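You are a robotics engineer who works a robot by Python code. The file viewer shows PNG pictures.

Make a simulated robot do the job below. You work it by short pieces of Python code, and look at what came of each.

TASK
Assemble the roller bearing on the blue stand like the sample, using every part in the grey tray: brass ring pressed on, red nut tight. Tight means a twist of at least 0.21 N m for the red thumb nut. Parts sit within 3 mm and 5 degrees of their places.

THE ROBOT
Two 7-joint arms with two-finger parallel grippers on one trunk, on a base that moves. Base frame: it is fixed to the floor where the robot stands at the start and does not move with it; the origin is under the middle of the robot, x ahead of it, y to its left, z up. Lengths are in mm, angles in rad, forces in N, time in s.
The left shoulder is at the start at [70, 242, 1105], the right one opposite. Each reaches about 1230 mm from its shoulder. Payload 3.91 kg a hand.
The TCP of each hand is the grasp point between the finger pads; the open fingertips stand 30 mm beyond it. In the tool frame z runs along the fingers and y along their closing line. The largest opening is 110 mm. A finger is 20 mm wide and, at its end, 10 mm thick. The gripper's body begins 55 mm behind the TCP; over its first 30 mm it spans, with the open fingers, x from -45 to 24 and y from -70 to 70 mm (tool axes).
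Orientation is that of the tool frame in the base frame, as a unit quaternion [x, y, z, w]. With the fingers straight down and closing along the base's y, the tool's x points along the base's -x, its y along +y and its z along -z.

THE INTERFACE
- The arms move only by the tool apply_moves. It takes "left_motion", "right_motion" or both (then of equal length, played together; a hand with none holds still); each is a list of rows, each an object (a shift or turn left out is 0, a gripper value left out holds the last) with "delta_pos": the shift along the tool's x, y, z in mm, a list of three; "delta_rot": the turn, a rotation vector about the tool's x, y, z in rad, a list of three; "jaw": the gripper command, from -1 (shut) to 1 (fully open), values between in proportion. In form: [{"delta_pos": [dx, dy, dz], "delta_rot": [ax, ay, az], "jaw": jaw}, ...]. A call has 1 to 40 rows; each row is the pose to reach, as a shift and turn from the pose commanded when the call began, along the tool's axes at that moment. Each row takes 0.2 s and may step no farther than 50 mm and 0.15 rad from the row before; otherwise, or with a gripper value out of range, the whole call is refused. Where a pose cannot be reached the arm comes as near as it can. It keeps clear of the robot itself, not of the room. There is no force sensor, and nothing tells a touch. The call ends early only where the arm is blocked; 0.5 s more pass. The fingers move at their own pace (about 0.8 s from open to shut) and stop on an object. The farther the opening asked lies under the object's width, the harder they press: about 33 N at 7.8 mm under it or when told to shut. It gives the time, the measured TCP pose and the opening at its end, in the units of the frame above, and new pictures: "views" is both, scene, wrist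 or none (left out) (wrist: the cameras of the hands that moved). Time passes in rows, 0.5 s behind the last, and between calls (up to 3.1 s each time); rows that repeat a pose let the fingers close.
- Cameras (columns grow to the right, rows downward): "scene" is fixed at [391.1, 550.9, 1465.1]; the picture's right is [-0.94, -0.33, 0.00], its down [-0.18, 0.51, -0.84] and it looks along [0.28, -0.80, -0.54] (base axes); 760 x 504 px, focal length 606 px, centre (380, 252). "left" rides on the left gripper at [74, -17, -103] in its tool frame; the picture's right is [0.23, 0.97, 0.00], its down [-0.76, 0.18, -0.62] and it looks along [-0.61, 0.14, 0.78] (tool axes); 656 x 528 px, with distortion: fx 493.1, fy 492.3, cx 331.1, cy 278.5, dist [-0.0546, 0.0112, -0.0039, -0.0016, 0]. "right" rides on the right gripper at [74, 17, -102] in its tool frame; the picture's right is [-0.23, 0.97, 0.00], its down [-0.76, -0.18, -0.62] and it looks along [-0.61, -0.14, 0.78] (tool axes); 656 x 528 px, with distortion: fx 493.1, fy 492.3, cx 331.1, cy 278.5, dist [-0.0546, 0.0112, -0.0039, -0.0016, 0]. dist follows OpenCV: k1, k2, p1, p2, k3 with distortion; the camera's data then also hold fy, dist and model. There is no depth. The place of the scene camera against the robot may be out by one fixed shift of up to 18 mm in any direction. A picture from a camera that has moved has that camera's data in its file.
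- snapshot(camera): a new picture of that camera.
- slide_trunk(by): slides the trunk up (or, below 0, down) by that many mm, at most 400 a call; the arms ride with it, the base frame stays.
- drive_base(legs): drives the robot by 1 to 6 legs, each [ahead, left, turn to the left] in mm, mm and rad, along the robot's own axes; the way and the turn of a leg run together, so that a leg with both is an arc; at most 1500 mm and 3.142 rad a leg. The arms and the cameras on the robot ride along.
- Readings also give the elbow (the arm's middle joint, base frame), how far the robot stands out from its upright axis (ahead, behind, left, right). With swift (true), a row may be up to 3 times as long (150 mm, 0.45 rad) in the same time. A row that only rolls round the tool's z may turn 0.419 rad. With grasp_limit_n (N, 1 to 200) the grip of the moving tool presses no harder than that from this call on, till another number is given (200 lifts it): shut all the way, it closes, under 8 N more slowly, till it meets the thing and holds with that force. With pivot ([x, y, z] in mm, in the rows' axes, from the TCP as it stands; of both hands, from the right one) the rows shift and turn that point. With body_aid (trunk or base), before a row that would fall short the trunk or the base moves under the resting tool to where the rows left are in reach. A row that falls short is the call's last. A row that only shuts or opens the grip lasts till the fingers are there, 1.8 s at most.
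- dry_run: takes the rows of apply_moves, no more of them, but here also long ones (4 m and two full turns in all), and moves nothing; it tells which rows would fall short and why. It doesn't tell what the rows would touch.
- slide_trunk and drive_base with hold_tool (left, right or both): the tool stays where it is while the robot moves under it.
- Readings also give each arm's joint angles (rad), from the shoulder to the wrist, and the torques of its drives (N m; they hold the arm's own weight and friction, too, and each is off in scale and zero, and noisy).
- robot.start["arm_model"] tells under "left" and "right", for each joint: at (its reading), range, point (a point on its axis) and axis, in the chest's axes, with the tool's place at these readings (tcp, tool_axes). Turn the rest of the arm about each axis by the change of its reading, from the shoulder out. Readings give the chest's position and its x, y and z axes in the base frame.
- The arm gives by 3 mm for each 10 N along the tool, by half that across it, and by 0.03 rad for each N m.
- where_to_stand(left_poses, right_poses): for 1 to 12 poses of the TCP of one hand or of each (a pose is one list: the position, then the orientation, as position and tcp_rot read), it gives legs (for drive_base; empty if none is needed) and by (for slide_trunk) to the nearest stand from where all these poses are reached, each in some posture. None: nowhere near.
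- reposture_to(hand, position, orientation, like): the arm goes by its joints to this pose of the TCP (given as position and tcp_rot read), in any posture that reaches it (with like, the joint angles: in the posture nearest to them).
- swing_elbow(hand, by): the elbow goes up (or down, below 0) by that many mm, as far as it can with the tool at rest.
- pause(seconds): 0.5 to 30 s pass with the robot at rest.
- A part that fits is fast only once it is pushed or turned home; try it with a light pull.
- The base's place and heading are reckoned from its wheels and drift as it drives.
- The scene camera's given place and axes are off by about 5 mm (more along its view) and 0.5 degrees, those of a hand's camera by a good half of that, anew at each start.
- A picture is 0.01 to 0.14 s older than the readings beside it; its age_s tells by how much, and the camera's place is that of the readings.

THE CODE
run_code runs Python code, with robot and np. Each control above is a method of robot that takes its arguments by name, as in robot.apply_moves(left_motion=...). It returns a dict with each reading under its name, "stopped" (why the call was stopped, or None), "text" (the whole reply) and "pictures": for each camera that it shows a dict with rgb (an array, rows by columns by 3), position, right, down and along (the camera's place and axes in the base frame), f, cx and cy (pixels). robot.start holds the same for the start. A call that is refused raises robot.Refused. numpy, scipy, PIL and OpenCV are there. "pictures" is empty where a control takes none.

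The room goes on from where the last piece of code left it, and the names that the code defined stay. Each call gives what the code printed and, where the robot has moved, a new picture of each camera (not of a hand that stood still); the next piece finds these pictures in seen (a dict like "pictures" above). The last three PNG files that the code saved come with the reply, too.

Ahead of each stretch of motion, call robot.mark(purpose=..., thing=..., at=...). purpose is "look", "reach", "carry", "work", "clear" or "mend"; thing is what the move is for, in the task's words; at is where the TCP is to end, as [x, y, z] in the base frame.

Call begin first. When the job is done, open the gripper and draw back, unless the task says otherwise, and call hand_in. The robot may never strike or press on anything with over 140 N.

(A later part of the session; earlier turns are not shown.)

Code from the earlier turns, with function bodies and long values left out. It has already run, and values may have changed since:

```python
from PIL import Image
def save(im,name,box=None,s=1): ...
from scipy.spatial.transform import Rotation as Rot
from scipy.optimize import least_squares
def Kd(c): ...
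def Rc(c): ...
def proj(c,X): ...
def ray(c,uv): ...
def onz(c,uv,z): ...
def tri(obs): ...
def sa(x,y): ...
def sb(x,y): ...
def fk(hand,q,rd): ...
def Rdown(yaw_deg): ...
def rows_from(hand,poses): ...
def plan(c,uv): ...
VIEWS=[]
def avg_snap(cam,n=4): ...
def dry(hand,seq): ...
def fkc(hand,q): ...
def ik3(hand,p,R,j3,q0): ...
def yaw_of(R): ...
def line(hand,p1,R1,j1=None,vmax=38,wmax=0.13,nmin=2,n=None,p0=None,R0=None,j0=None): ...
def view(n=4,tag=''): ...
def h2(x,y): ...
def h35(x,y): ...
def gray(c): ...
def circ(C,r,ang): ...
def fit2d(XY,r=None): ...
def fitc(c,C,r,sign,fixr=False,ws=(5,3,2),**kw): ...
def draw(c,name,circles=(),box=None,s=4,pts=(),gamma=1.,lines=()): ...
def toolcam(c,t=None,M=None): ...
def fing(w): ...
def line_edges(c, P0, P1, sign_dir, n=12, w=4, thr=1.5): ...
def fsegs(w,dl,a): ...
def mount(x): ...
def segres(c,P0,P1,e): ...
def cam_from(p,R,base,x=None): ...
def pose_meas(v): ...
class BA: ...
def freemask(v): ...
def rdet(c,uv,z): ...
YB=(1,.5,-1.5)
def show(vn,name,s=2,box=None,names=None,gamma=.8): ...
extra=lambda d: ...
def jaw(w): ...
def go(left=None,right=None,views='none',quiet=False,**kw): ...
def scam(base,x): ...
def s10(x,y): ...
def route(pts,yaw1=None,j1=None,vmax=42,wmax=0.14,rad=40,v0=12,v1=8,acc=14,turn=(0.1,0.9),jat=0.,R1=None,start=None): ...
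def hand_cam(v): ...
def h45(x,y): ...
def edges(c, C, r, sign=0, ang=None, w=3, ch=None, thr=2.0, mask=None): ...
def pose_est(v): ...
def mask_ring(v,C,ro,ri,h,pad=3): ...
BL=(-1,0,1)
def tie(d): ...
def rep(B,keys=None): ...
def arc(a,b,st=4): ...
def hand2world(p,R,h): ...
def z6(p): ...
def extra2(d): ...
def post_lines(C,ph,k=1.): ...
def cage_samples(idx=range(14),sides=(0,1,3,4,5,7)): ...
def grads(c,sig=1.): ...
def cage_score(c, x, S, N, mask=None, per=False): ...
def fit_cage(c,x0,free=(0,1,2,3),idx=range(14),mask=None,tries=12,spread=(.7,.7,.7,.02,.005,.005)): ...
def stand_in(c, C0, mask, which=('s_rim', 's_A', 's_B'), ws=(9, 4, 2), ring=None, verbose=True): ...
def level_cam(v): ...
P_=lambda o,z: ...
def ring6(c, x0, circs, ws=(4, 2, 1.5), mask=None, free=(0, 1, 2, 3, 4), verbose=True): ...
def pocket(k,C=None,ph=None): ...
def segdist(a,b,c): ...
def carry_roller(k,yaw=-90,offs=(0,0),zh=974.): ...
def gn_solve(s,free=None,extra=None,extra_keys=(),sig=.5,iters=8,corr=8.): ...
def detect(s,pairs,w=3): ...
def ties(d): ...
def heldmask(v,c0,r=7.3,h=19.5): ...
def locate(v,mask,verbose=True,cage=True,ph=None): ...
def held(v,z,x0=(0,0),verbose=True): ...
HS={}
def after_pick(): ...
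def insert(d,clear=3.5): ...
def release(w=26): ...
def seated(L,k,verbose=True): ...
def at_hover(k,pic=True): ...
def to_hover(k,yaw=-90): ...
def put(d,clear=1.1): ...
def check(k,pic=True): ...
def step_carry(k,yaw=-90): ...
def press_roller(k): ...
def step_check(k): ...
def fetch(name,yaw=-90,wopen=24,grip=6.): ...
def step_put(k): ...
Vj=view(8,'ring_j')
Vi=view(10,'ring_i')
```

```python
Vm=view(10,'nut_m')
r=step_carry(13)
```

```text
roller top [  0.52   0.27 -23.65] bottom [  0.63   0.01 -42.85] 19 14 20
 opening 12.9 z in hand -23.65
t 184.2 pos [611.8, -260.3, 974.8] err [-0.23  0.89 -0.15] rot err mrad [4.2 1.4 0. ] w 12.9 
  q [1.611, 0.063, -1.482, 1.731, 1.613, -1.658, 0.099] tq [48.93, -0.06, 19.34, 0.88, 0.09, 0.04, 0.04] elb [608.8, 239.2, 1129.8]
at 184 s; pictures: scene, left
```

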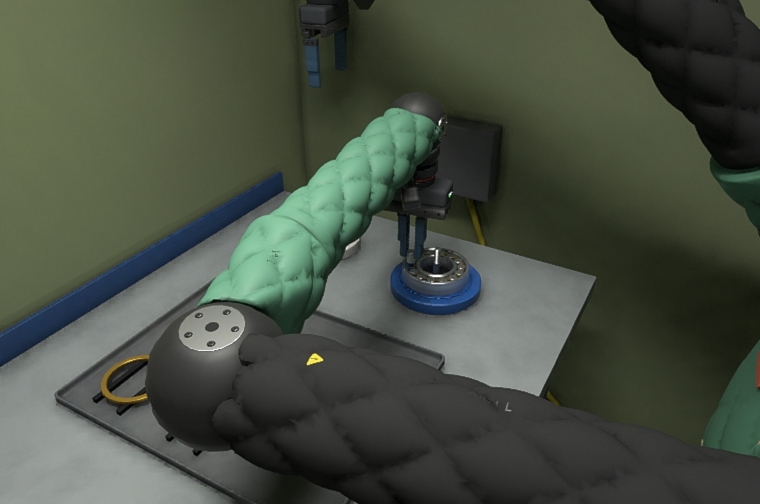

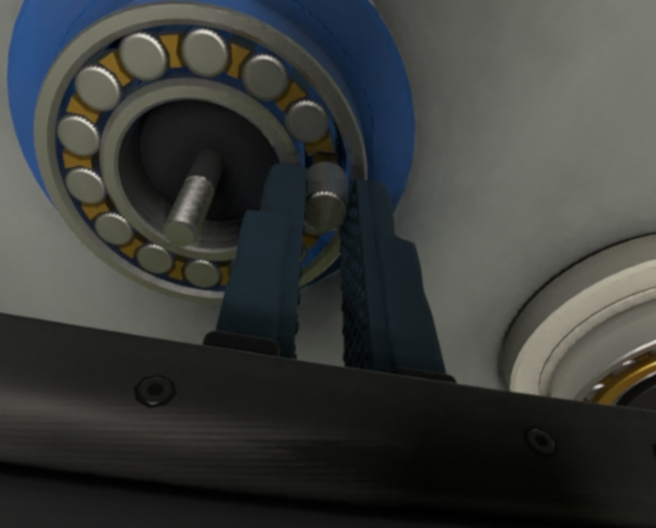

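```python
HS['z']=-24.1
r=step_put(13)
```

```text
tcp [ 611.41 -259.85  975.68] tcp-cmd [-0.62  1.34  0.73] outer off [0.96 0.12] inner off [0.17 0.17] [34, 65, 53, 56] cage off [ 0.22 -0.  ] ph 29.21 score 0.67
 gap 15.38 gap mid - pocket 0.35 roller top [1.04 0.11] bottom-top [-0.82  0.13] [14, 14, 22] -> shift [ 0.14 -0.4 ] ring top z -47.38
 commanded shift [0.33 0.25]
t 185.3 pos [611.0, -260.5, 959.6] err [-1.36  0.45 -0.06] rot err mrad [7.1 1.4 0. ] w 12.9 
  q [1.595, 0.065, -1.501, 1.731, 1.597, -1.641, 0.096] tq [49.13, 2.04, 19.52, 0.65, -0.22, -0.06, -0.08] elb [610.6, 240.3, 1122.8]
t 186.8 pos [612.3, -260.0, 989.9] err [-0.06  0.95  0.24] rot err mrad [7.1 1.4 0. ] w 23.8 
  q [1.62, 0.063, -1.47, 1.724, 1.628, -1.67, 0.094] tq [49.2, 0.44, 19.73, 0.41, 0.1, 0.02, 0.01] elb [610.1, 241.0, 1137.7]
at 187 s; pictures: scene, left, a.png
```

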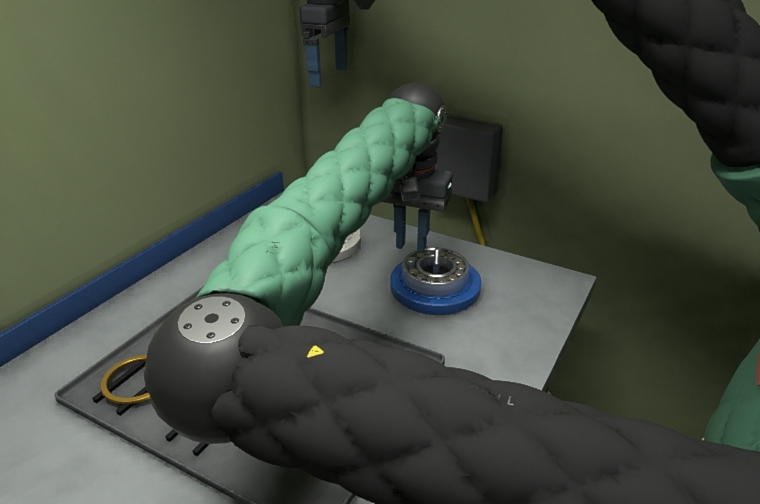

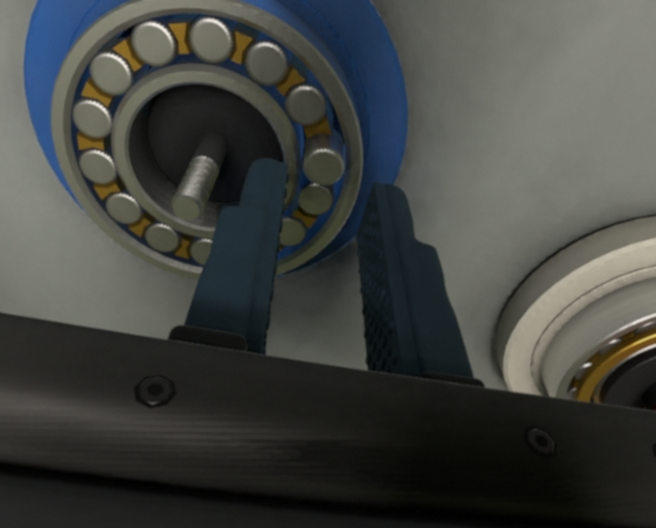

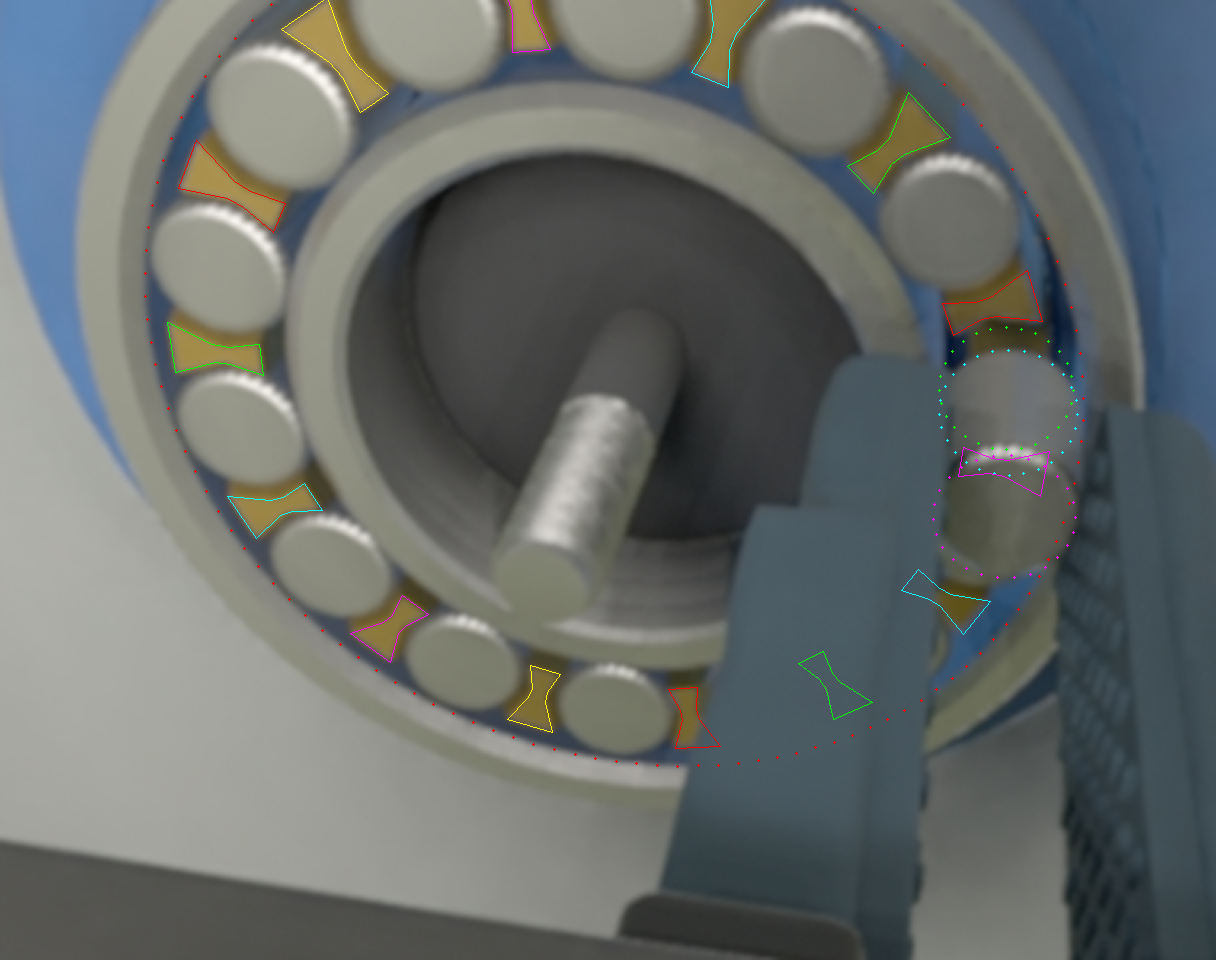

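```python
ok=step_check(13)
```

```text
tcp [ 612.45 -260.05  989.58] tcp-cmd [ 0.09  0.89 -0.08] outer off [1.16 0.2 ] inner off [0.07 0.26] [37, 72, 59, 59] cage off [0.18 0.04] ph 29.08 score 0.71
 roller 13 offset from pocket [-0.21 -1.27] 3 3
NOT SEATED [0, 1, 2, 3, 4, 5, 6, 7, 8, 9, 10, 11, 12]
at 187 s; pictures: a.png
```

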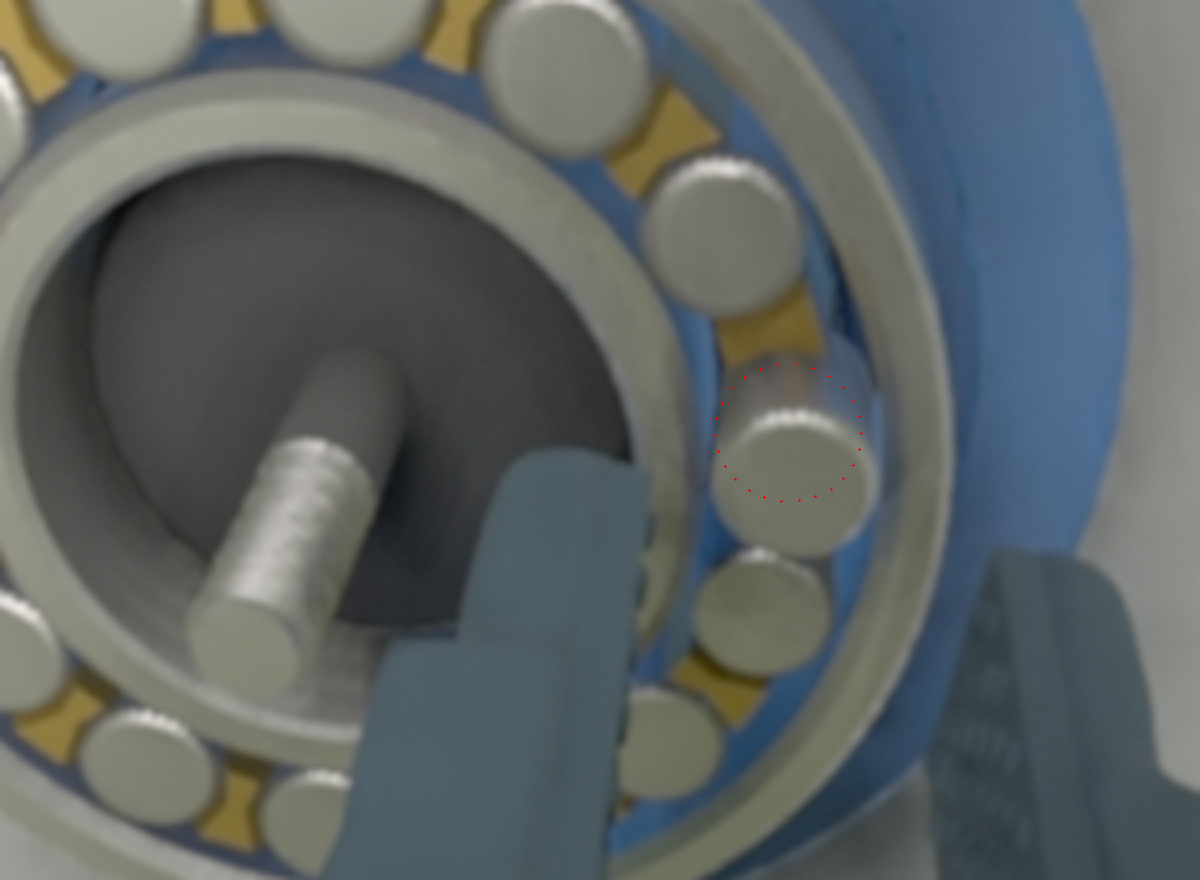

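```python
L=HS['L2']; l=L['l']; pk=pocket(13,L['cage'],L['cage'][3]); print(pk,L['stand'])
az=np.degrees(np.arctan2(*(pk-l['position'][:2])[::-1]))
q0=np.array([324.,160.])
res=[]
for dz in (4,7,10,13,16,19):
    z=L['stand'][2]+dz; C=onz(l,q0[None],z)[0]
    C,r_,n,rs=fitc(l,C,6.55,-1,ws=(3,2,1.5),ang=arc(az-110,az+110,7),thr=1.2)
    print(dz,(C[:2]-pk).round(2),round(r_,2),n,np.round(rs,3))
for k in (0,12,1):
    p=pocket(k,L['cage'],L['cage'][3]); C,r_,n,rs=fitc(l,np.r_[p,L['stand'][2]-2.8],6.55,-1,ws=(3,2,1.5),ang=arc(az-110,az+110,7),thr=1.2); print(k,(C[:2]-p).round(2),round(r_,2),n)
draw(l,'a.png',[(np.r_[pk,L['stand'][2]+dz],6.9) for dz in (-2,10)],box=(280,110,380,220),s=10,gamma=.6);
```

```text
[-1.01 -0.29] [-40.75 -11.85 -61.28]
4 [ 0.93 -0.  ] 7.29 17 0.154
7 [0.7  0.16] 7.2 28 0.051
10 [0.41 1.57] 7.06 28 0.05
13 [0.12 2.98] 6.92 28 0.049
16 [-0.24  5.47] 6.71 16 0.106
19 [-0.52  6.85] 6.58 16 0.106
0 [-0.09  0.1 ] 6.58 32
12 [ 0.37 -0.34] 6.35 32
1 [-0.11 -0.16] 6.53 28
at 187 s; pictures: a.png
```

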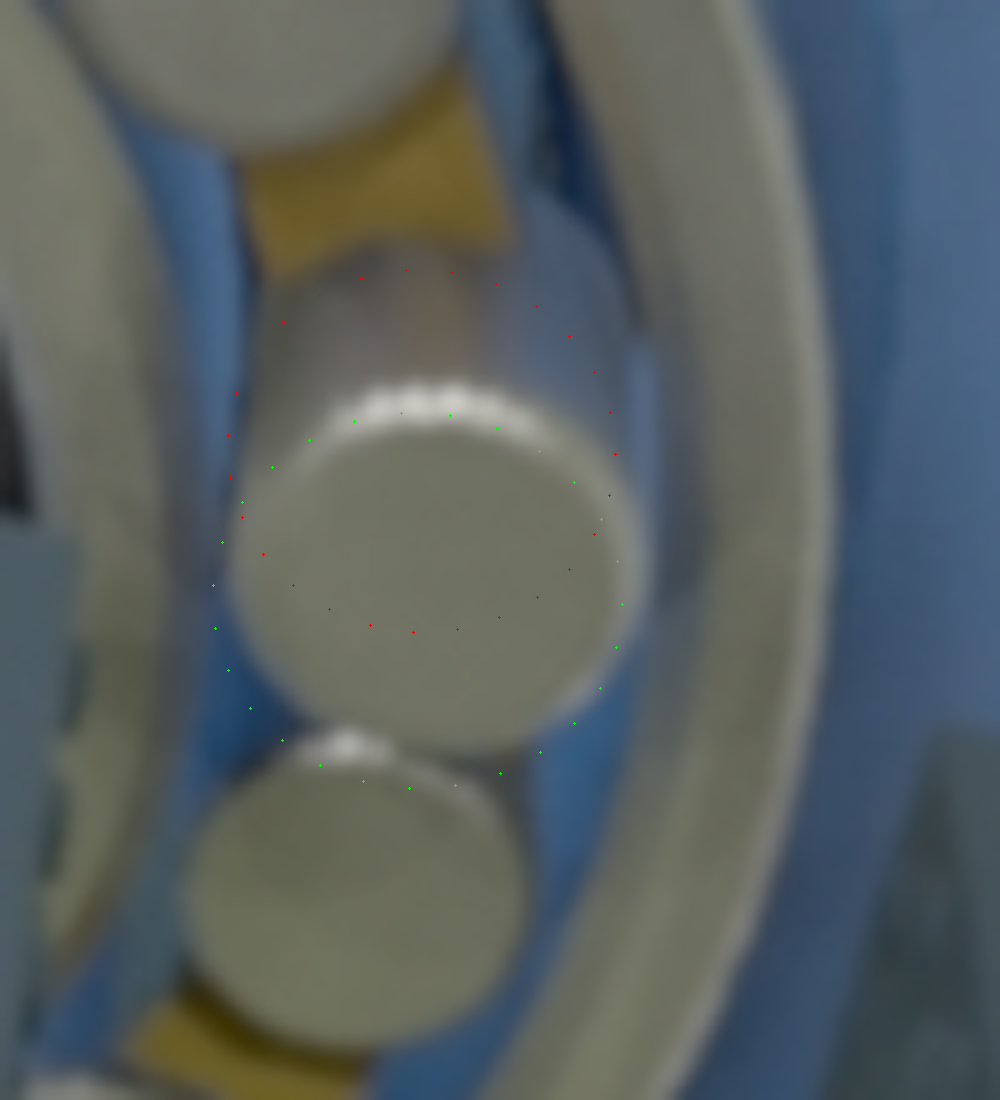

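```python
r=press_roller(13)
```

```text
t 188.6 pos [610.3, -260.4, 959.3] err [-2.06  0.55  0.4 ] rot err mrad [-1.4  1.4 -2.8] w 0.3 
  q [1.597, 0.068, -1.503, 1.737, 1.597, -1.632, 0.098] tq [47.47, 0.4, 18.0, 0.94, 0.12, 0.05, -0.01] elb [614.4, 244.0, 1122.6]
t 189.8 pos [610.0, -259.4, 986.4] err [-2.36  1.55 -2.5 ] rot err mrad [ 0.   2.8 -2.8] w 24.1 
  q [1.621, 0.065, -1.473, 1.731, 1.627, -1.66, 0.098] tq [48.94, 1.21, 19.58, 0.5, 0.04, 0.1, 0.01] elb [613.2, 242.1, 1136.5]
at 190 s; pictures: scene
```

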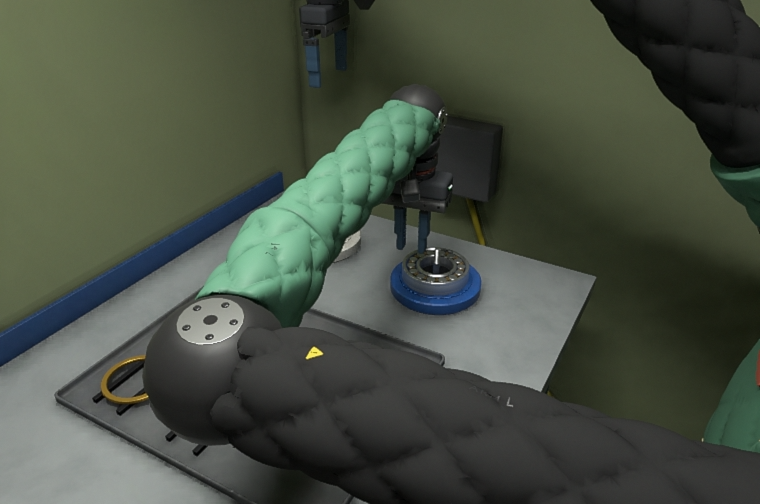

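```python
ok=step_check(13)
L=HS['L2']; l=L['l']
for k in range(14):
    p=pocket(k,L['cage'],L['cage'][3]); az=np.degrees(np.arctan2(*(p-l['position'][:2])[::-1]))
    try:
        C,r_,n,rs=fitc(l,np.r_[p,L['stand'][2]-2.8],6.55,-1,ws=(3,2,1.5),ang=arc(az-110,az+110,7),thr=1.2,mask=freemask(VIEWS[-1])); print(k,(C[:2]-p).round(2),round(r_,2),n)
    except Exception as e: print(k,'hidden')
draw(l,'a.png',[],box=(20,0,420,300),s=3,gamma=.6);
```

```text
tcp [ 611.63 -259.82  987.5 ] tcp-cmd [-0.73  1.13 -1.4 ] outer off [1.21 0.13] inner off [0.16 0.17] [34, 75, 61, 59] cage off [ 0.22 -0.07] ph 29.04 score 0.73
 roller 13 offset from pocket [0.15 0.01] 20 9
seated [0, 1, 2, 3, 4, 5, 6, 7, 8, 9, 10, 11, 12, 13]
0 [0.03 0.12] 6.65 31
1 [ 0.04 -0.05] 6.54 27
2 [-0.02 -0.32] 6.43 32
3 [ 0.04 -0.09] 6.49 31
4 [ 0.07 -0.26] 6.41 32
5 [ 0.29 -0.17] 6.51 32
6 [ 0.12 -0.06] 6.53 32
7 [0.09 0.02] 6.53 32
8 [-0.02 -0.11] 6.45 32
9 hidden
10 hidden
11 [ 0.05 -0.19] 6.37 18
12 [ 0.48 -0.24] 6.35 32
13 [ 0.04 -0.01] 6.49 32
at 190 s; pictures: a.png
```

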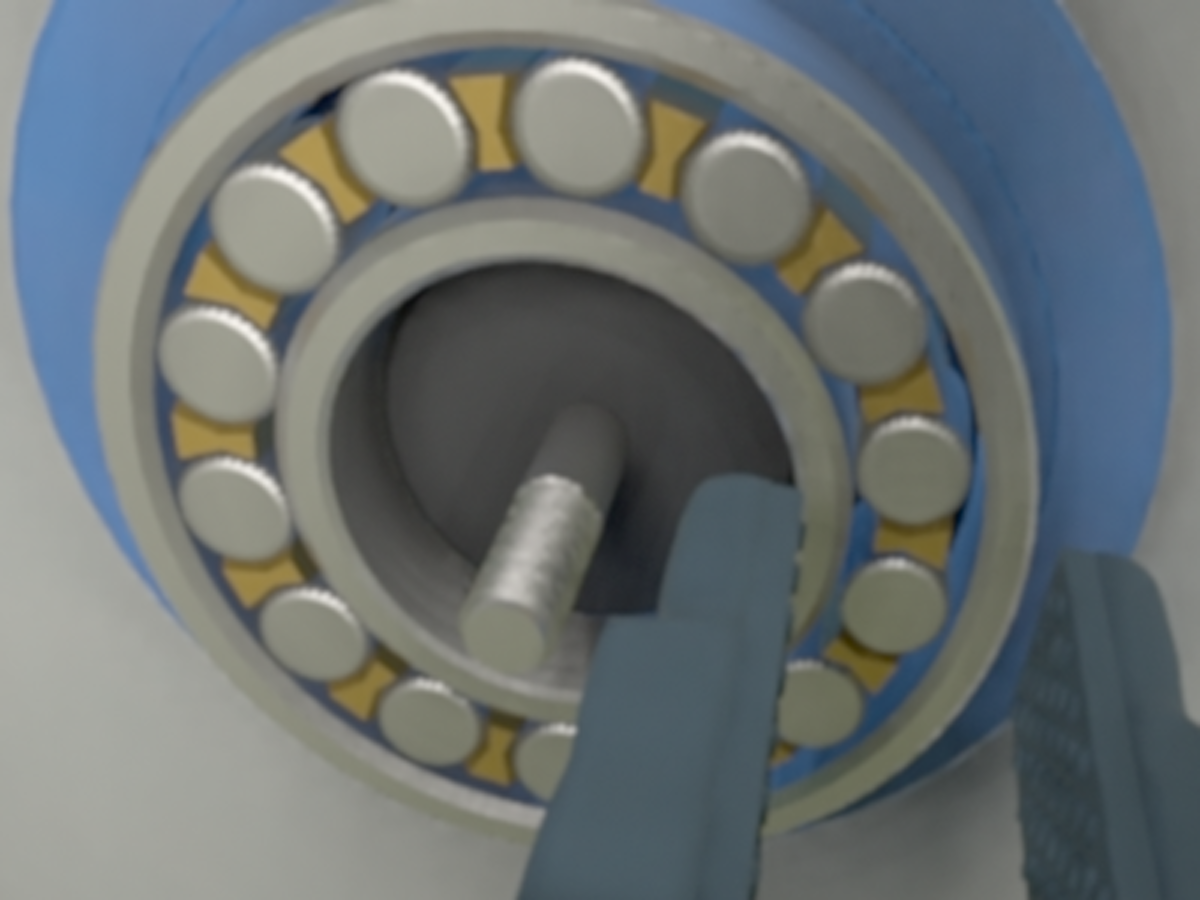

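```python
print(YB,BL)
draw(Vi,'a.png',[],box=(370,20,656,360),s=4,gamma=.55)
draw(Vj,'b.png',[],box=(380,120,650,400),s=4,gamma=.55)
draw(Vm,'c.png',[],box=(100,0,460,290),s=3.5,gamma=.55);
```

```text
(1, 0.5, -1.5) (-1, 0, 1)
at 190 s; pictures: a.png, b.png, c.png
```

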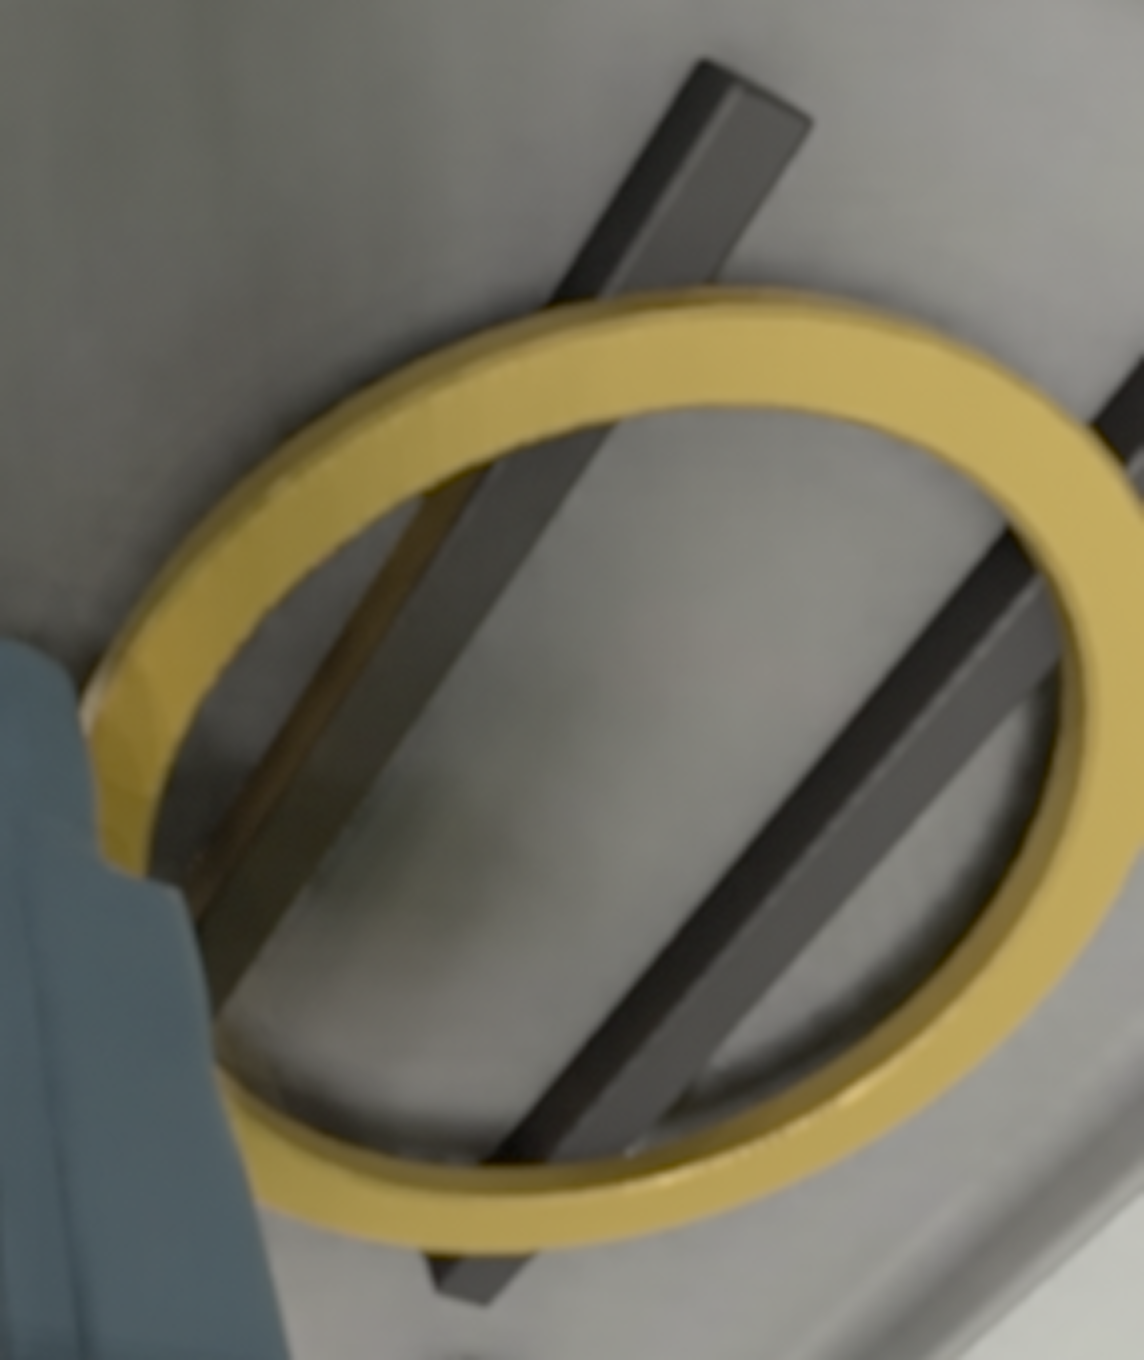

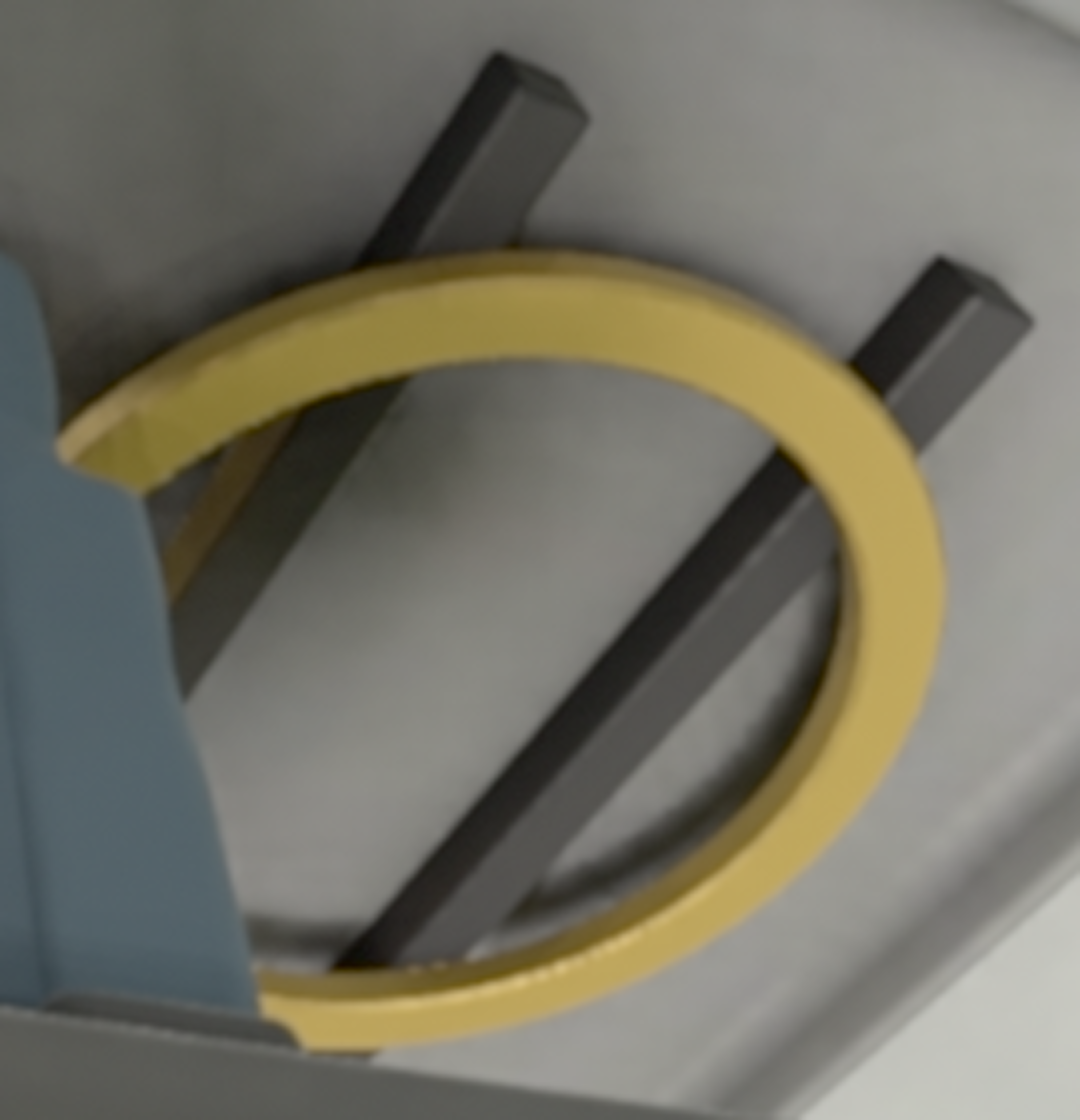

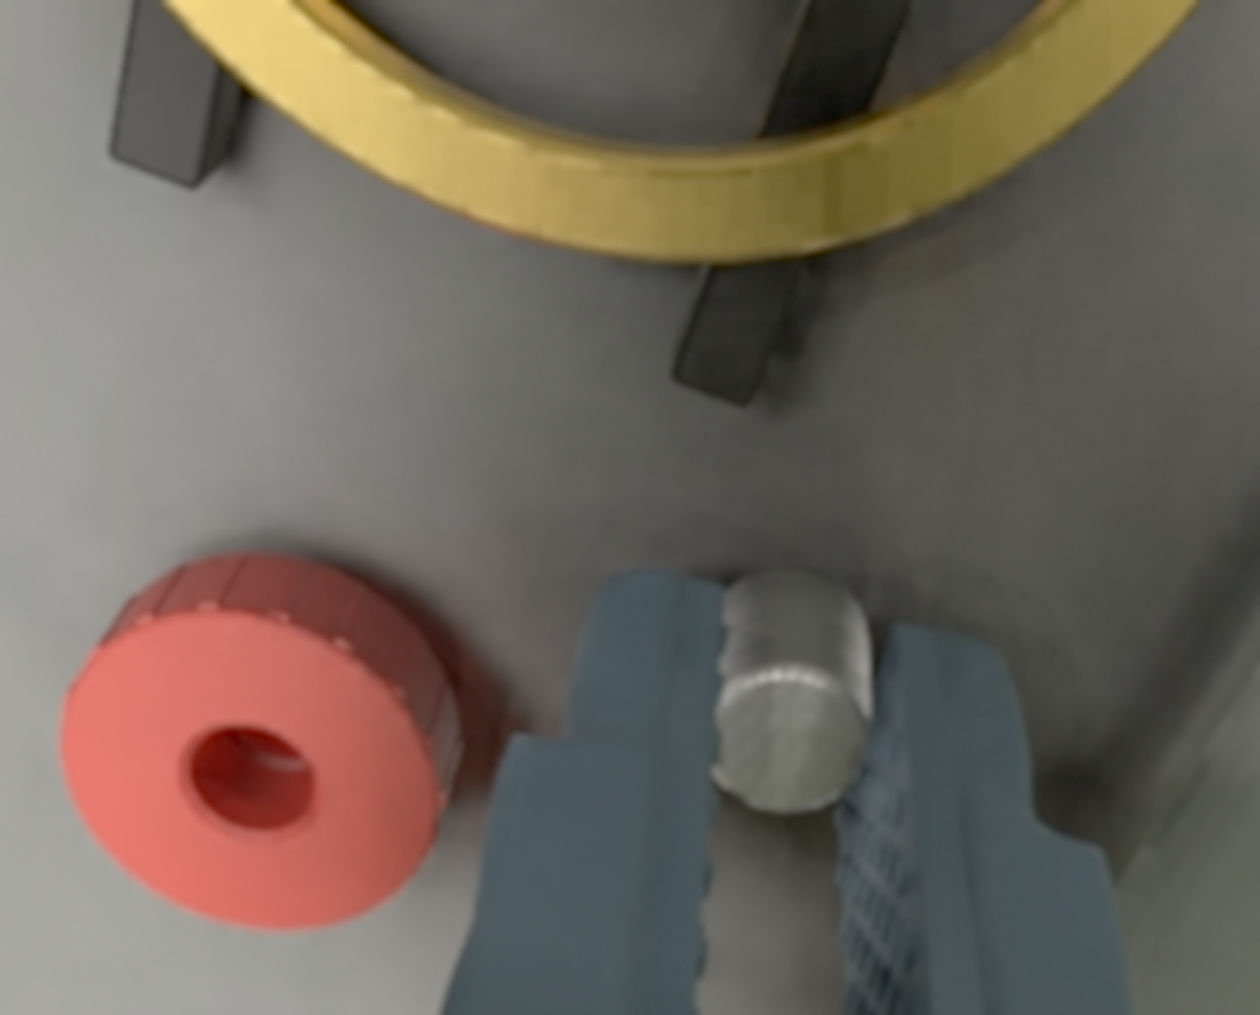

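```python
def wcam(v,dp=(0,0,0)):
    p,R=pose_est(v); return cam_from(p+np.array(dp),R,v)
def flat_ring_edges(c,C,ro,ri,h,w,mask,ch=YB,thr=2.):
    az=np.degrees(np.arctan2(*(c['position'][:2]-C[:2])[::-1]))  # towards the camera
    D=np.linalg.norm(c['position'][:2]-C[:2]); out=[]
    a=np.arange(0,360,3.); n=np.c_[np.cos(np.radians(a)),np.sin(np.radians(a))]
    for r,sg,nm in ((ro,-1,'o'),(ri,1,'i')):
        f=(n*(c['position'][:2]-(C[:2]+r*n))).sum(1)*(1 if nm=='o' else -1)   # >0: wall faces the camera
        for sel,dz,t in ((f>6,-h,'b'),(f<-6,0,'t')):
            if sel.sum(): out.append((nm,t,edges(c,C+[0,0,dz],r,sg,ang=np.radians(a[sel]),w=w,ch=ch,thr=thr,mask=mask)[0]))
    return out
VV=[Vi,Vj,Vm]
x=np.r_[891.1,80.9,894.6,44.7,37.4,3.5,np.zeros(9)]
for w in (7,4,2,1.5):
    EE=[flat_ring_edges(wcam(v,x[6+3*i:9+3*i]),x[:3],x[3],x[4],x[5],w,freemask(v)) for i,v in enumerate(VV)]
    def f(x):
        R_=[]
        for i,v in enumerate(VV):
            c=wcam(v,x[6+3*i:9+3*i])
            for nm,t,e in EE[i]:
                if len(e): R_.append(np.linalg.norm(onz(c,e,x[2]-(x[5] if t=='b' else 0))[:,:2]-x[:2],axis=1)-(x[3] if nm=='o' else x[4]))
        r_=np.concatenate(R_); return np.r_[np.sign(r_)*np.sqrt(np.log1p((r_/.1)**2))*.5,x[6:]/.6]
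    o=least_squares(f,x); x=o.x
    print(w,x.round(2),[[len(e[2]) for e in E] for E in EE],np.median(np.abs(o.fun)).round(3))
BR=x.copy()
cs=lambda x:[(x[:3],x[3],0),(x[:3],x[4],0),(x[:3]-[0,0,x[5]],x[3],1),(x[:3]-[0,0,x[5]],x[4],1)]
draw(wcam(Vi,x[6:9]),'a.png',cs(x),box=(370,70,656,360),s=4,gamma=.55)
draw(wcam(Vj,x[9:12]),'b.png',cs(x),box=(380,160,650,400),s=4,gamma=.55);
```

```text
7 [889.85  80.89 896.66  44.12  37.54   4.42  -0.04  -0.26  -0.07   0.42   0.39  -0.32  -0.37  -0.12   0.39] [[30, 39, 40, 37], [24, 40, 38, 29], [35, 25]] 0.295
4 [889.79  80.93 896.68  44.19  37.48   4.25  -0.01  -0.25  -0.07   0.43   0.42  -0.3   -0.42  -0.17   0.37] [[25, 40, 52, 36], [26, 38, 40, 28], [34, 21]] 0.299
2 [889.76  80.99 896.79  44.19  37.44   4.2   -0.    -0.22   0.01   0.45   0.44  -0.23  -0.44  -0.22   0.22] [[28, 40, 52, 36], [24, 38, 39, 28], [34, 9]] 0.272
1.5 [889.76  80.98 896.77  44.19  37.44   4.2   -0.01  -0.22   0.01   0.45   0.44  -0.24  -0.44  -0.22   0.24] [[27, 40, 51, 36], [23, 38, 39, 28], [34, 10]] 0.27
at 190 s; pictures: a.png, b.png
```

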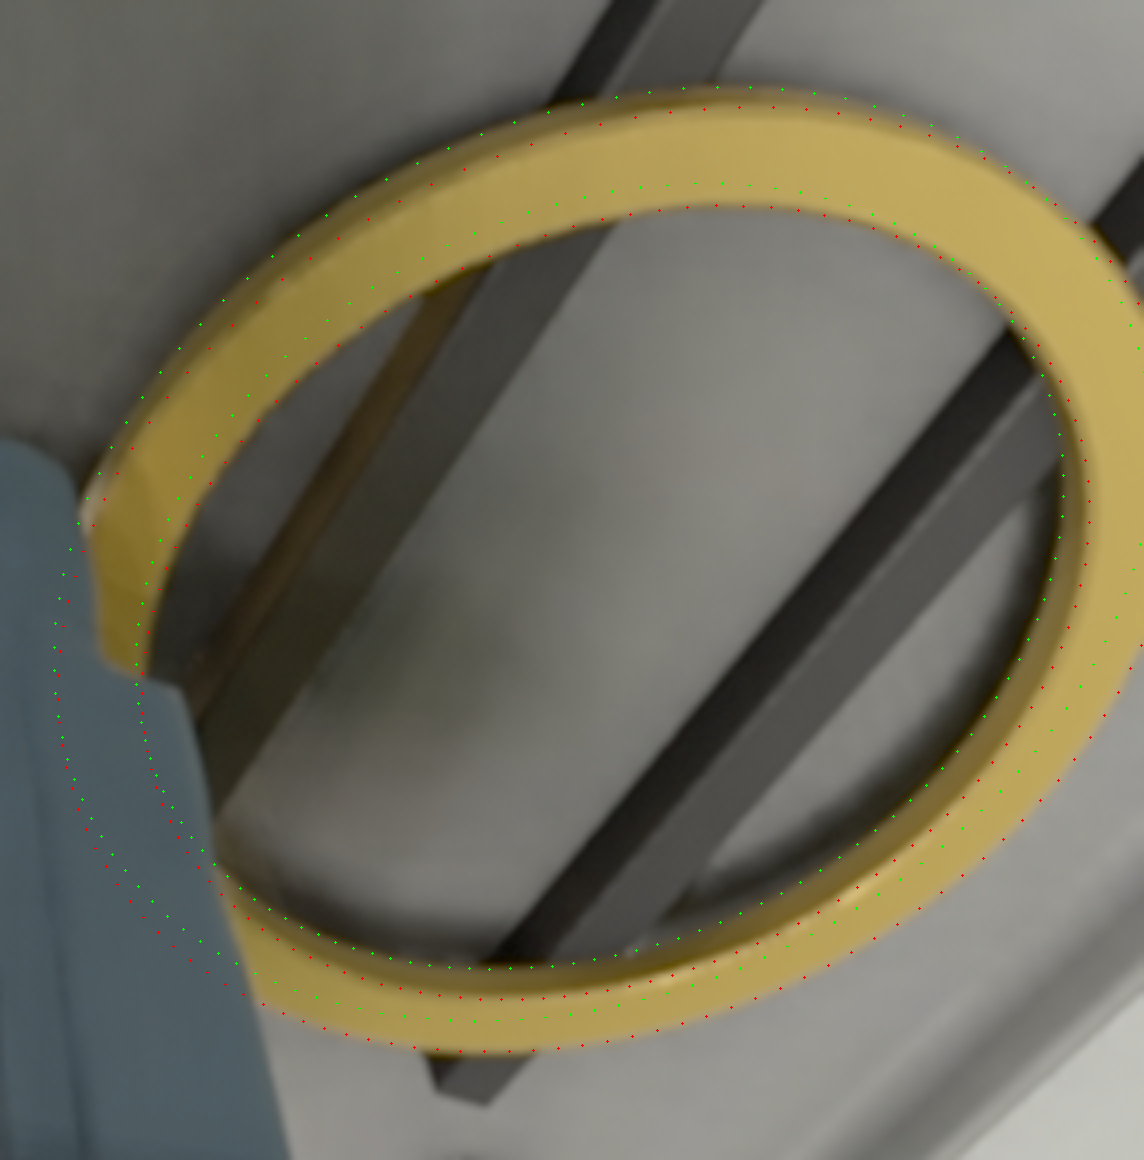

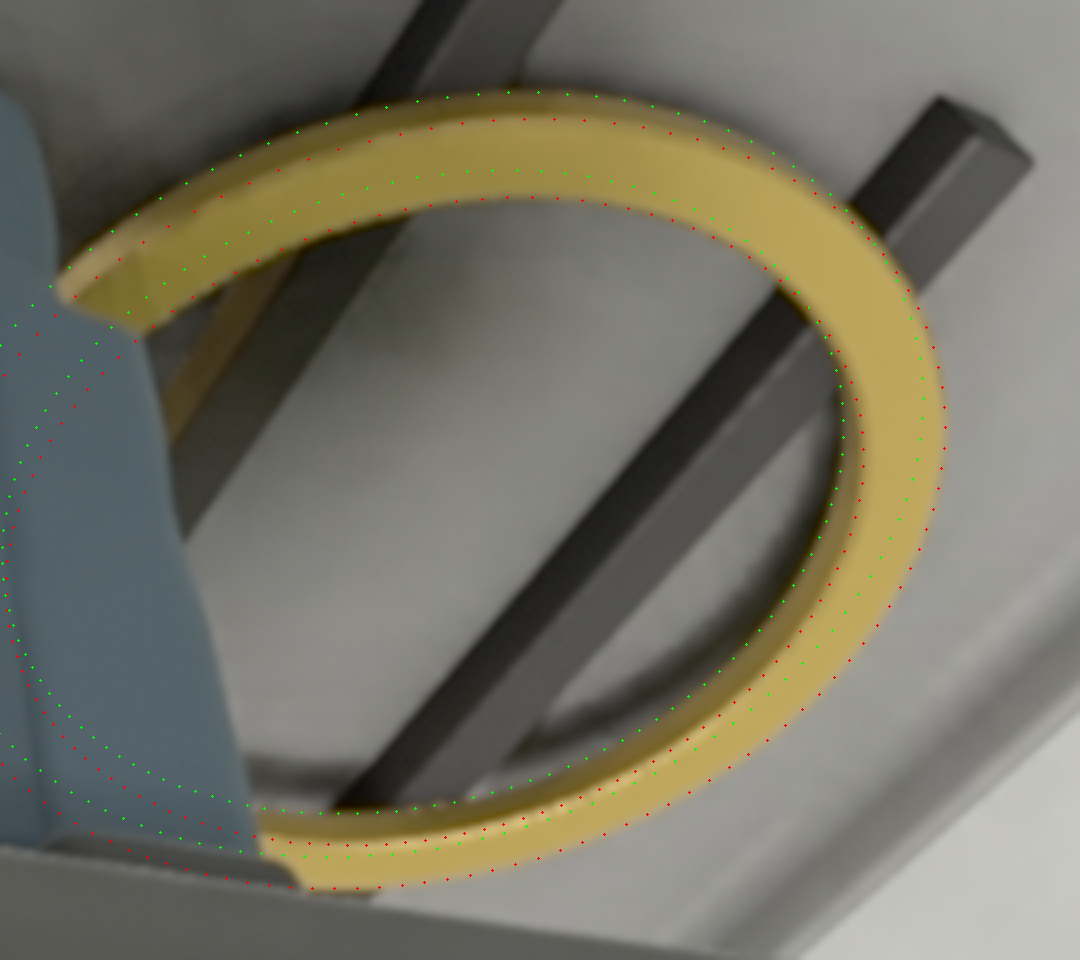

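```python
cand=[]
for i,v in enumerate(VIEWS):
    c=wcam(v); X=circ(BR[:3],44.3,np.linspace(0,2*np.pi,60,endpoint=False))
    if ((X-c['position'])@c['along']).min()<30: continue
    d=(X-c['position']); d/=np.linalg.norm(d,axis=1,keepdims=True)
    q=proj(c,X); ok=(q[:,0]>5)&(q[:,0]<650)&(q[:,1]>5)&(q[:,1]<522)&((d@c['along'])>.7)
    m=freemask(v); ok[ok]=m[np.round(q[ok,1]).astype(int),np.round(q[ok,0]).astype(int)]
    if ok.sum()>8: cand.append(i); print(i,v['tag'],v['p'],round(yaw_of(Rot.from_quat(v['q']))),ok.sum())
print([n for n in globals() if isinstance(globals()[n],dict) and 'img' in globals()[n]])
```

```text
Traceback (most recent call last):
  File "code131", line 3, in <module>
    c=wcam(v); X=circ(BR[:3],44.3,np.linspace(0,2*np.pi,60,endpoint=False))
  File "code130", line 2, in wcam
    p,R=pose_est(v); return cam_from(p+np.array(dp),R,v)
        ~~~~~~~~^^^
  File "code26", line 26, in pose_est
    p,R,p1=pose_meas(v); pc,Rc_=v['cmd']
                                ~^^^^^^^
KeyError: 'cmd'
at 190 s; pictures: none, as the robot has not moved
```

```python
def wcam(v,dp=(0,0,0)):
    if 'cmd' in v: p,R=pose_est(v)
    else: p,R,_=pose_meas(v)
    return cam_from(p+np.array(dp),R,v)
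def vis(v,C,r,n=60):
    c=wcam(v); X=circ(np.array(C,float),r,np.linspace(0,2*np.pi,n,endpoint=False))
    if ((X-c['position'])@c['along']).min()<30: return 0
    d=(X-c['position']); d/=np.linalg.norm(d,axis=1,keepdims=True)
    q=proj(c,X); ok=(q[:,0]>5)&(q[:,0]<650)&(q[:,1]>5)&(q[:,1]<522)&((d@c['along'])>.7)
    m=freemask(v); ok[ok]=m[np.round(q[ok,1]).astype(int),np.round(q[ok,0]).astype(int)]
    return int(ok.sum())
for i,v in enumerate(VIEWS):
    a=[vis(v,C,r) for C,r in ((BR[:3],44.3),((686.3,8.6,885),32.9),((871.8,-11.8,900.5),16.2),((817,-330,928),44))]
    if max(a)>8: print(i,v.get('tag'),v['p'],round(yaw_of(Rot.from_quat(v['q']))),v['w'],a)
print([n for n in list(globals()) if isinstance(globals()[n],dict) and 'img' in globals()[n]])
```

```text
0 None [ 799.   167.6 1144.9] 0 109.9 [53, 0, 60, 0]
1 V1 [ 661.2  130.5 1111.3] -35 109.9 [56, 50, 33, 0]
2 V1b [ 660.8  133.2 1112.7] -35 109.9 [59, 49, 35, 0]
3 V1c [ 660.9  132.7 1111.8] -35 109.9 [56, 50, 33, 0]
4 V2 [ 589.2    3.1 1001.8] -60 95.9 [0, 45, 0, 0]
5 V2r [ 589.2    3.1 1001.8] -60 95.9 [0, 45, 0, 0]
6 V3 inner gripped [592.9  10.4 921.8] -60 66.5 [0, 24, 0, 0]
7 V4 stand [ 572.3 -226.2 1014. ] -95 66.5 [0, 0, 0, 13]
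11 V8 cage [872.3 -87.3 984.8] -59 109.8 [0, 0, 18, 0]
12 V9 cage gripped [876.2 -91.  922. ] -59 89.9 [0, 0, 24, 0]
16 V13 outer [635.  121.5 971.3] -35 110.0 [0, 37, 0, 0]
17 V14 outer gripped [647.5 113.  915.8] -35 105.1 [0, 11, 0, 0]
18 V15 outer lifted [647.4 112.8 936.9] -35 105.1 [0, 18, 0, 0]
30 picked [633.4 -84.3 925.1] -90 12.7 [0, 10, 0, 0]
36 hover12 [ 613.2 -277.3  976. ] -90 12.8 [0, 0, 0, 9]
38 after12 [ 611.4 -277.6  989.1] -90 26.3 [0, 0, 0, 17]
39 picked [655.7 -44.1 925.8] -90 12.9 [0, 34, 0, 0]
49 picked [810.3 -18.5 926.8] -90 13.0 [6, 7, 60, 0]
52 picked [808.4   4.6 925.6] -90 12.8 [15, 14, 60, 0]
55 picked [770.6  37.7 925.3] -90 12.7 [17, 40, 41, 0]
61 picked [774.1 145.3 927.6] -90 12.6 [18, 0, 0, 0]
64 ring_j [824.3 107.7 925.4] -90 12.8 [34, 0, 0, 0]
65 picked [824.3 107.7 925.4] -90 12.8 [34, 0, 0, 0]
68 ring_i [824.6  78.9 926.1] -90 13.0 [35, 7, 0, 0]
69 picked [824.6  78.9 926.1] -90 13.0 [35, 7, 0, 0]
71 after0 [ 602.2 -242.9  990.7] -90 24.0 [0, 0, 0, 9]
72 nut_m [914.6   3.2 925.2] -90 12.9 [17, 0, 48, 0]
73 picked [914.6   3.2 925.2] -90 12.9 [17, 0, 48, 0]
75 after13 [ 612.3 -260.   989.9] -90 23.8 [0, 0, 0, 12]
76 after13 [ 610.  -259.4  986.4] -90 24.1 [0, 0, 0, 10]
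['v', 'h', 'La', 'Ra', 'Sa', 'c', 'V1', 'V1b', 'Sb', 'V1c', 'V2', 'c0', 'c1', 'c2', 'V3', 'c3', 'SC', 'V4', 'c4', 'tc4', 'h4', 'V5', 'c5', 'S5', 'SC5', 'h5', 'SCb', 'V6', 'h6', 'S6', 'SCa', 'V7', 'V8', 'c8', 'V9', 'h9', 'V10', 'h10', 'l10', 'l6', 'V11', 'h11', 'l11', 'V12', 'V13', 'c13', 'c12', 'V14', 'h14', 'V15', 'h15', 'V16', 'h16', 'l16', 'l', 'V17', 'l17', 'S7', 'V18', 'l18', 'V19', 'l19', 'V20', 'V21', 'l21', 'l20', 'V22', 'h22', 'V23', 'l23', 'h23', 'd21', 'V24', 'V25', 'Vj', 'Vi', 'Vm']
at 190 s; pictures: none, as the robot has not moved
```

```python
def fit_flat(VV,x0,ws=(6,4,2,1.5),ch=YB,sp=.6,sr=.0012):
    x=np.r_[x0,np.zeros(6*len(VV))]; base=[(pose_est(v) if 'cmd' in v else pose_meas(v)[:2]) for v in VV]
    cam=lambda i,x:cam_from(base[i][0]+x[6+6*i:9+6*i],Rot.from_rotvec(x[9+6*i:12+6*i]*sr)*base[i][1],VV[i])
    for w in ws:
        EE=[flat_ring_edges(cam(i,x),x[:3],x[3],x[4],x[5],w,freemask(v),ch=ch) for i,v in enumerate(VV)]
        def f(x):
            R_=[]
            for i,v in enumerate(VV):
                c=cam(i,x); sc=np.linalg.norm(c['position']-x[:3])/493*.4
                for nm,t,e in EE[i]:
                    if len(e): R_.append((np.linalg.norm(onz(c,e,x[2]-(x[5] if t=='b' else 0))[:,:2]-x[:2],axis=1)-(x[3] if nm=='o' else x[4]))/sc)
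            r_=np.concatenate(R_); P=x[6:].reshape(-1,6); return np.r_[np.sign(r_)*np.sqrt(np.log1p(r_**2))*.5,(P[:,:3]/sp).ravel(),P[:,3:].ravel()]
        o=least_squares(f,x); x=o.x
    cov=np.linalg.inv(o.jac.T@o.jac); print(x[:6].round(2),'+-',np.sqrt(np.diag(cov))[:6].round(2)); print(x[6:].reshape(-1,6).round(2),[sum(len(e[2]) for e in E) for E in EE])
    return x,[cam(i,x) for i in range(len(VV))]
xb,cb=fit_flat([VIEWS[i] for i in (0,3,52,55,61,64,68,72)],BR[:6])
ims=[]
for c in cb:
    q=proj(c,xb[:3])[0]; im=draw(c,None,cs(xb),s=1,gamma=.6); ims.append(im)
Image.fromarray(np.vstack([np.hstack(ims[:2]),np.hstack(ims[2:4]),np.hstack([ims[4],ims[7]])])).save('a.png')
```

```text
[890.16  81.08 896.49  44.37  37.73   4.35] +- [0.35 0.27 0.48 0.1  0.09 0.1 ]
[[-0.34 -0.48 -0.46 -0.12  0.64 -0.24]
 [-0.06 -0.87  0.08 -0.58  0.53 -0.68]
 [ 0.23  0.1   0.07  0.02 -0.04 -0.03]
 [-0.02  0.03 -0.33 -0.01  0.11  0.01]
 [-0.17  0.14 -0.14  0.14 -0.17  0.02]
 [ 0.41  1.02  0.08  0.23 -0.22  0.26]
 [-0.06  0.26  0.36  0.18 -0.24  0.06]
 [ 0.   -0.19  0.32  0.05  0.04  0.01]] [188, 237, 40, 56, 96, 129, 156, 44]
at 190 s; pictures: a.png
```

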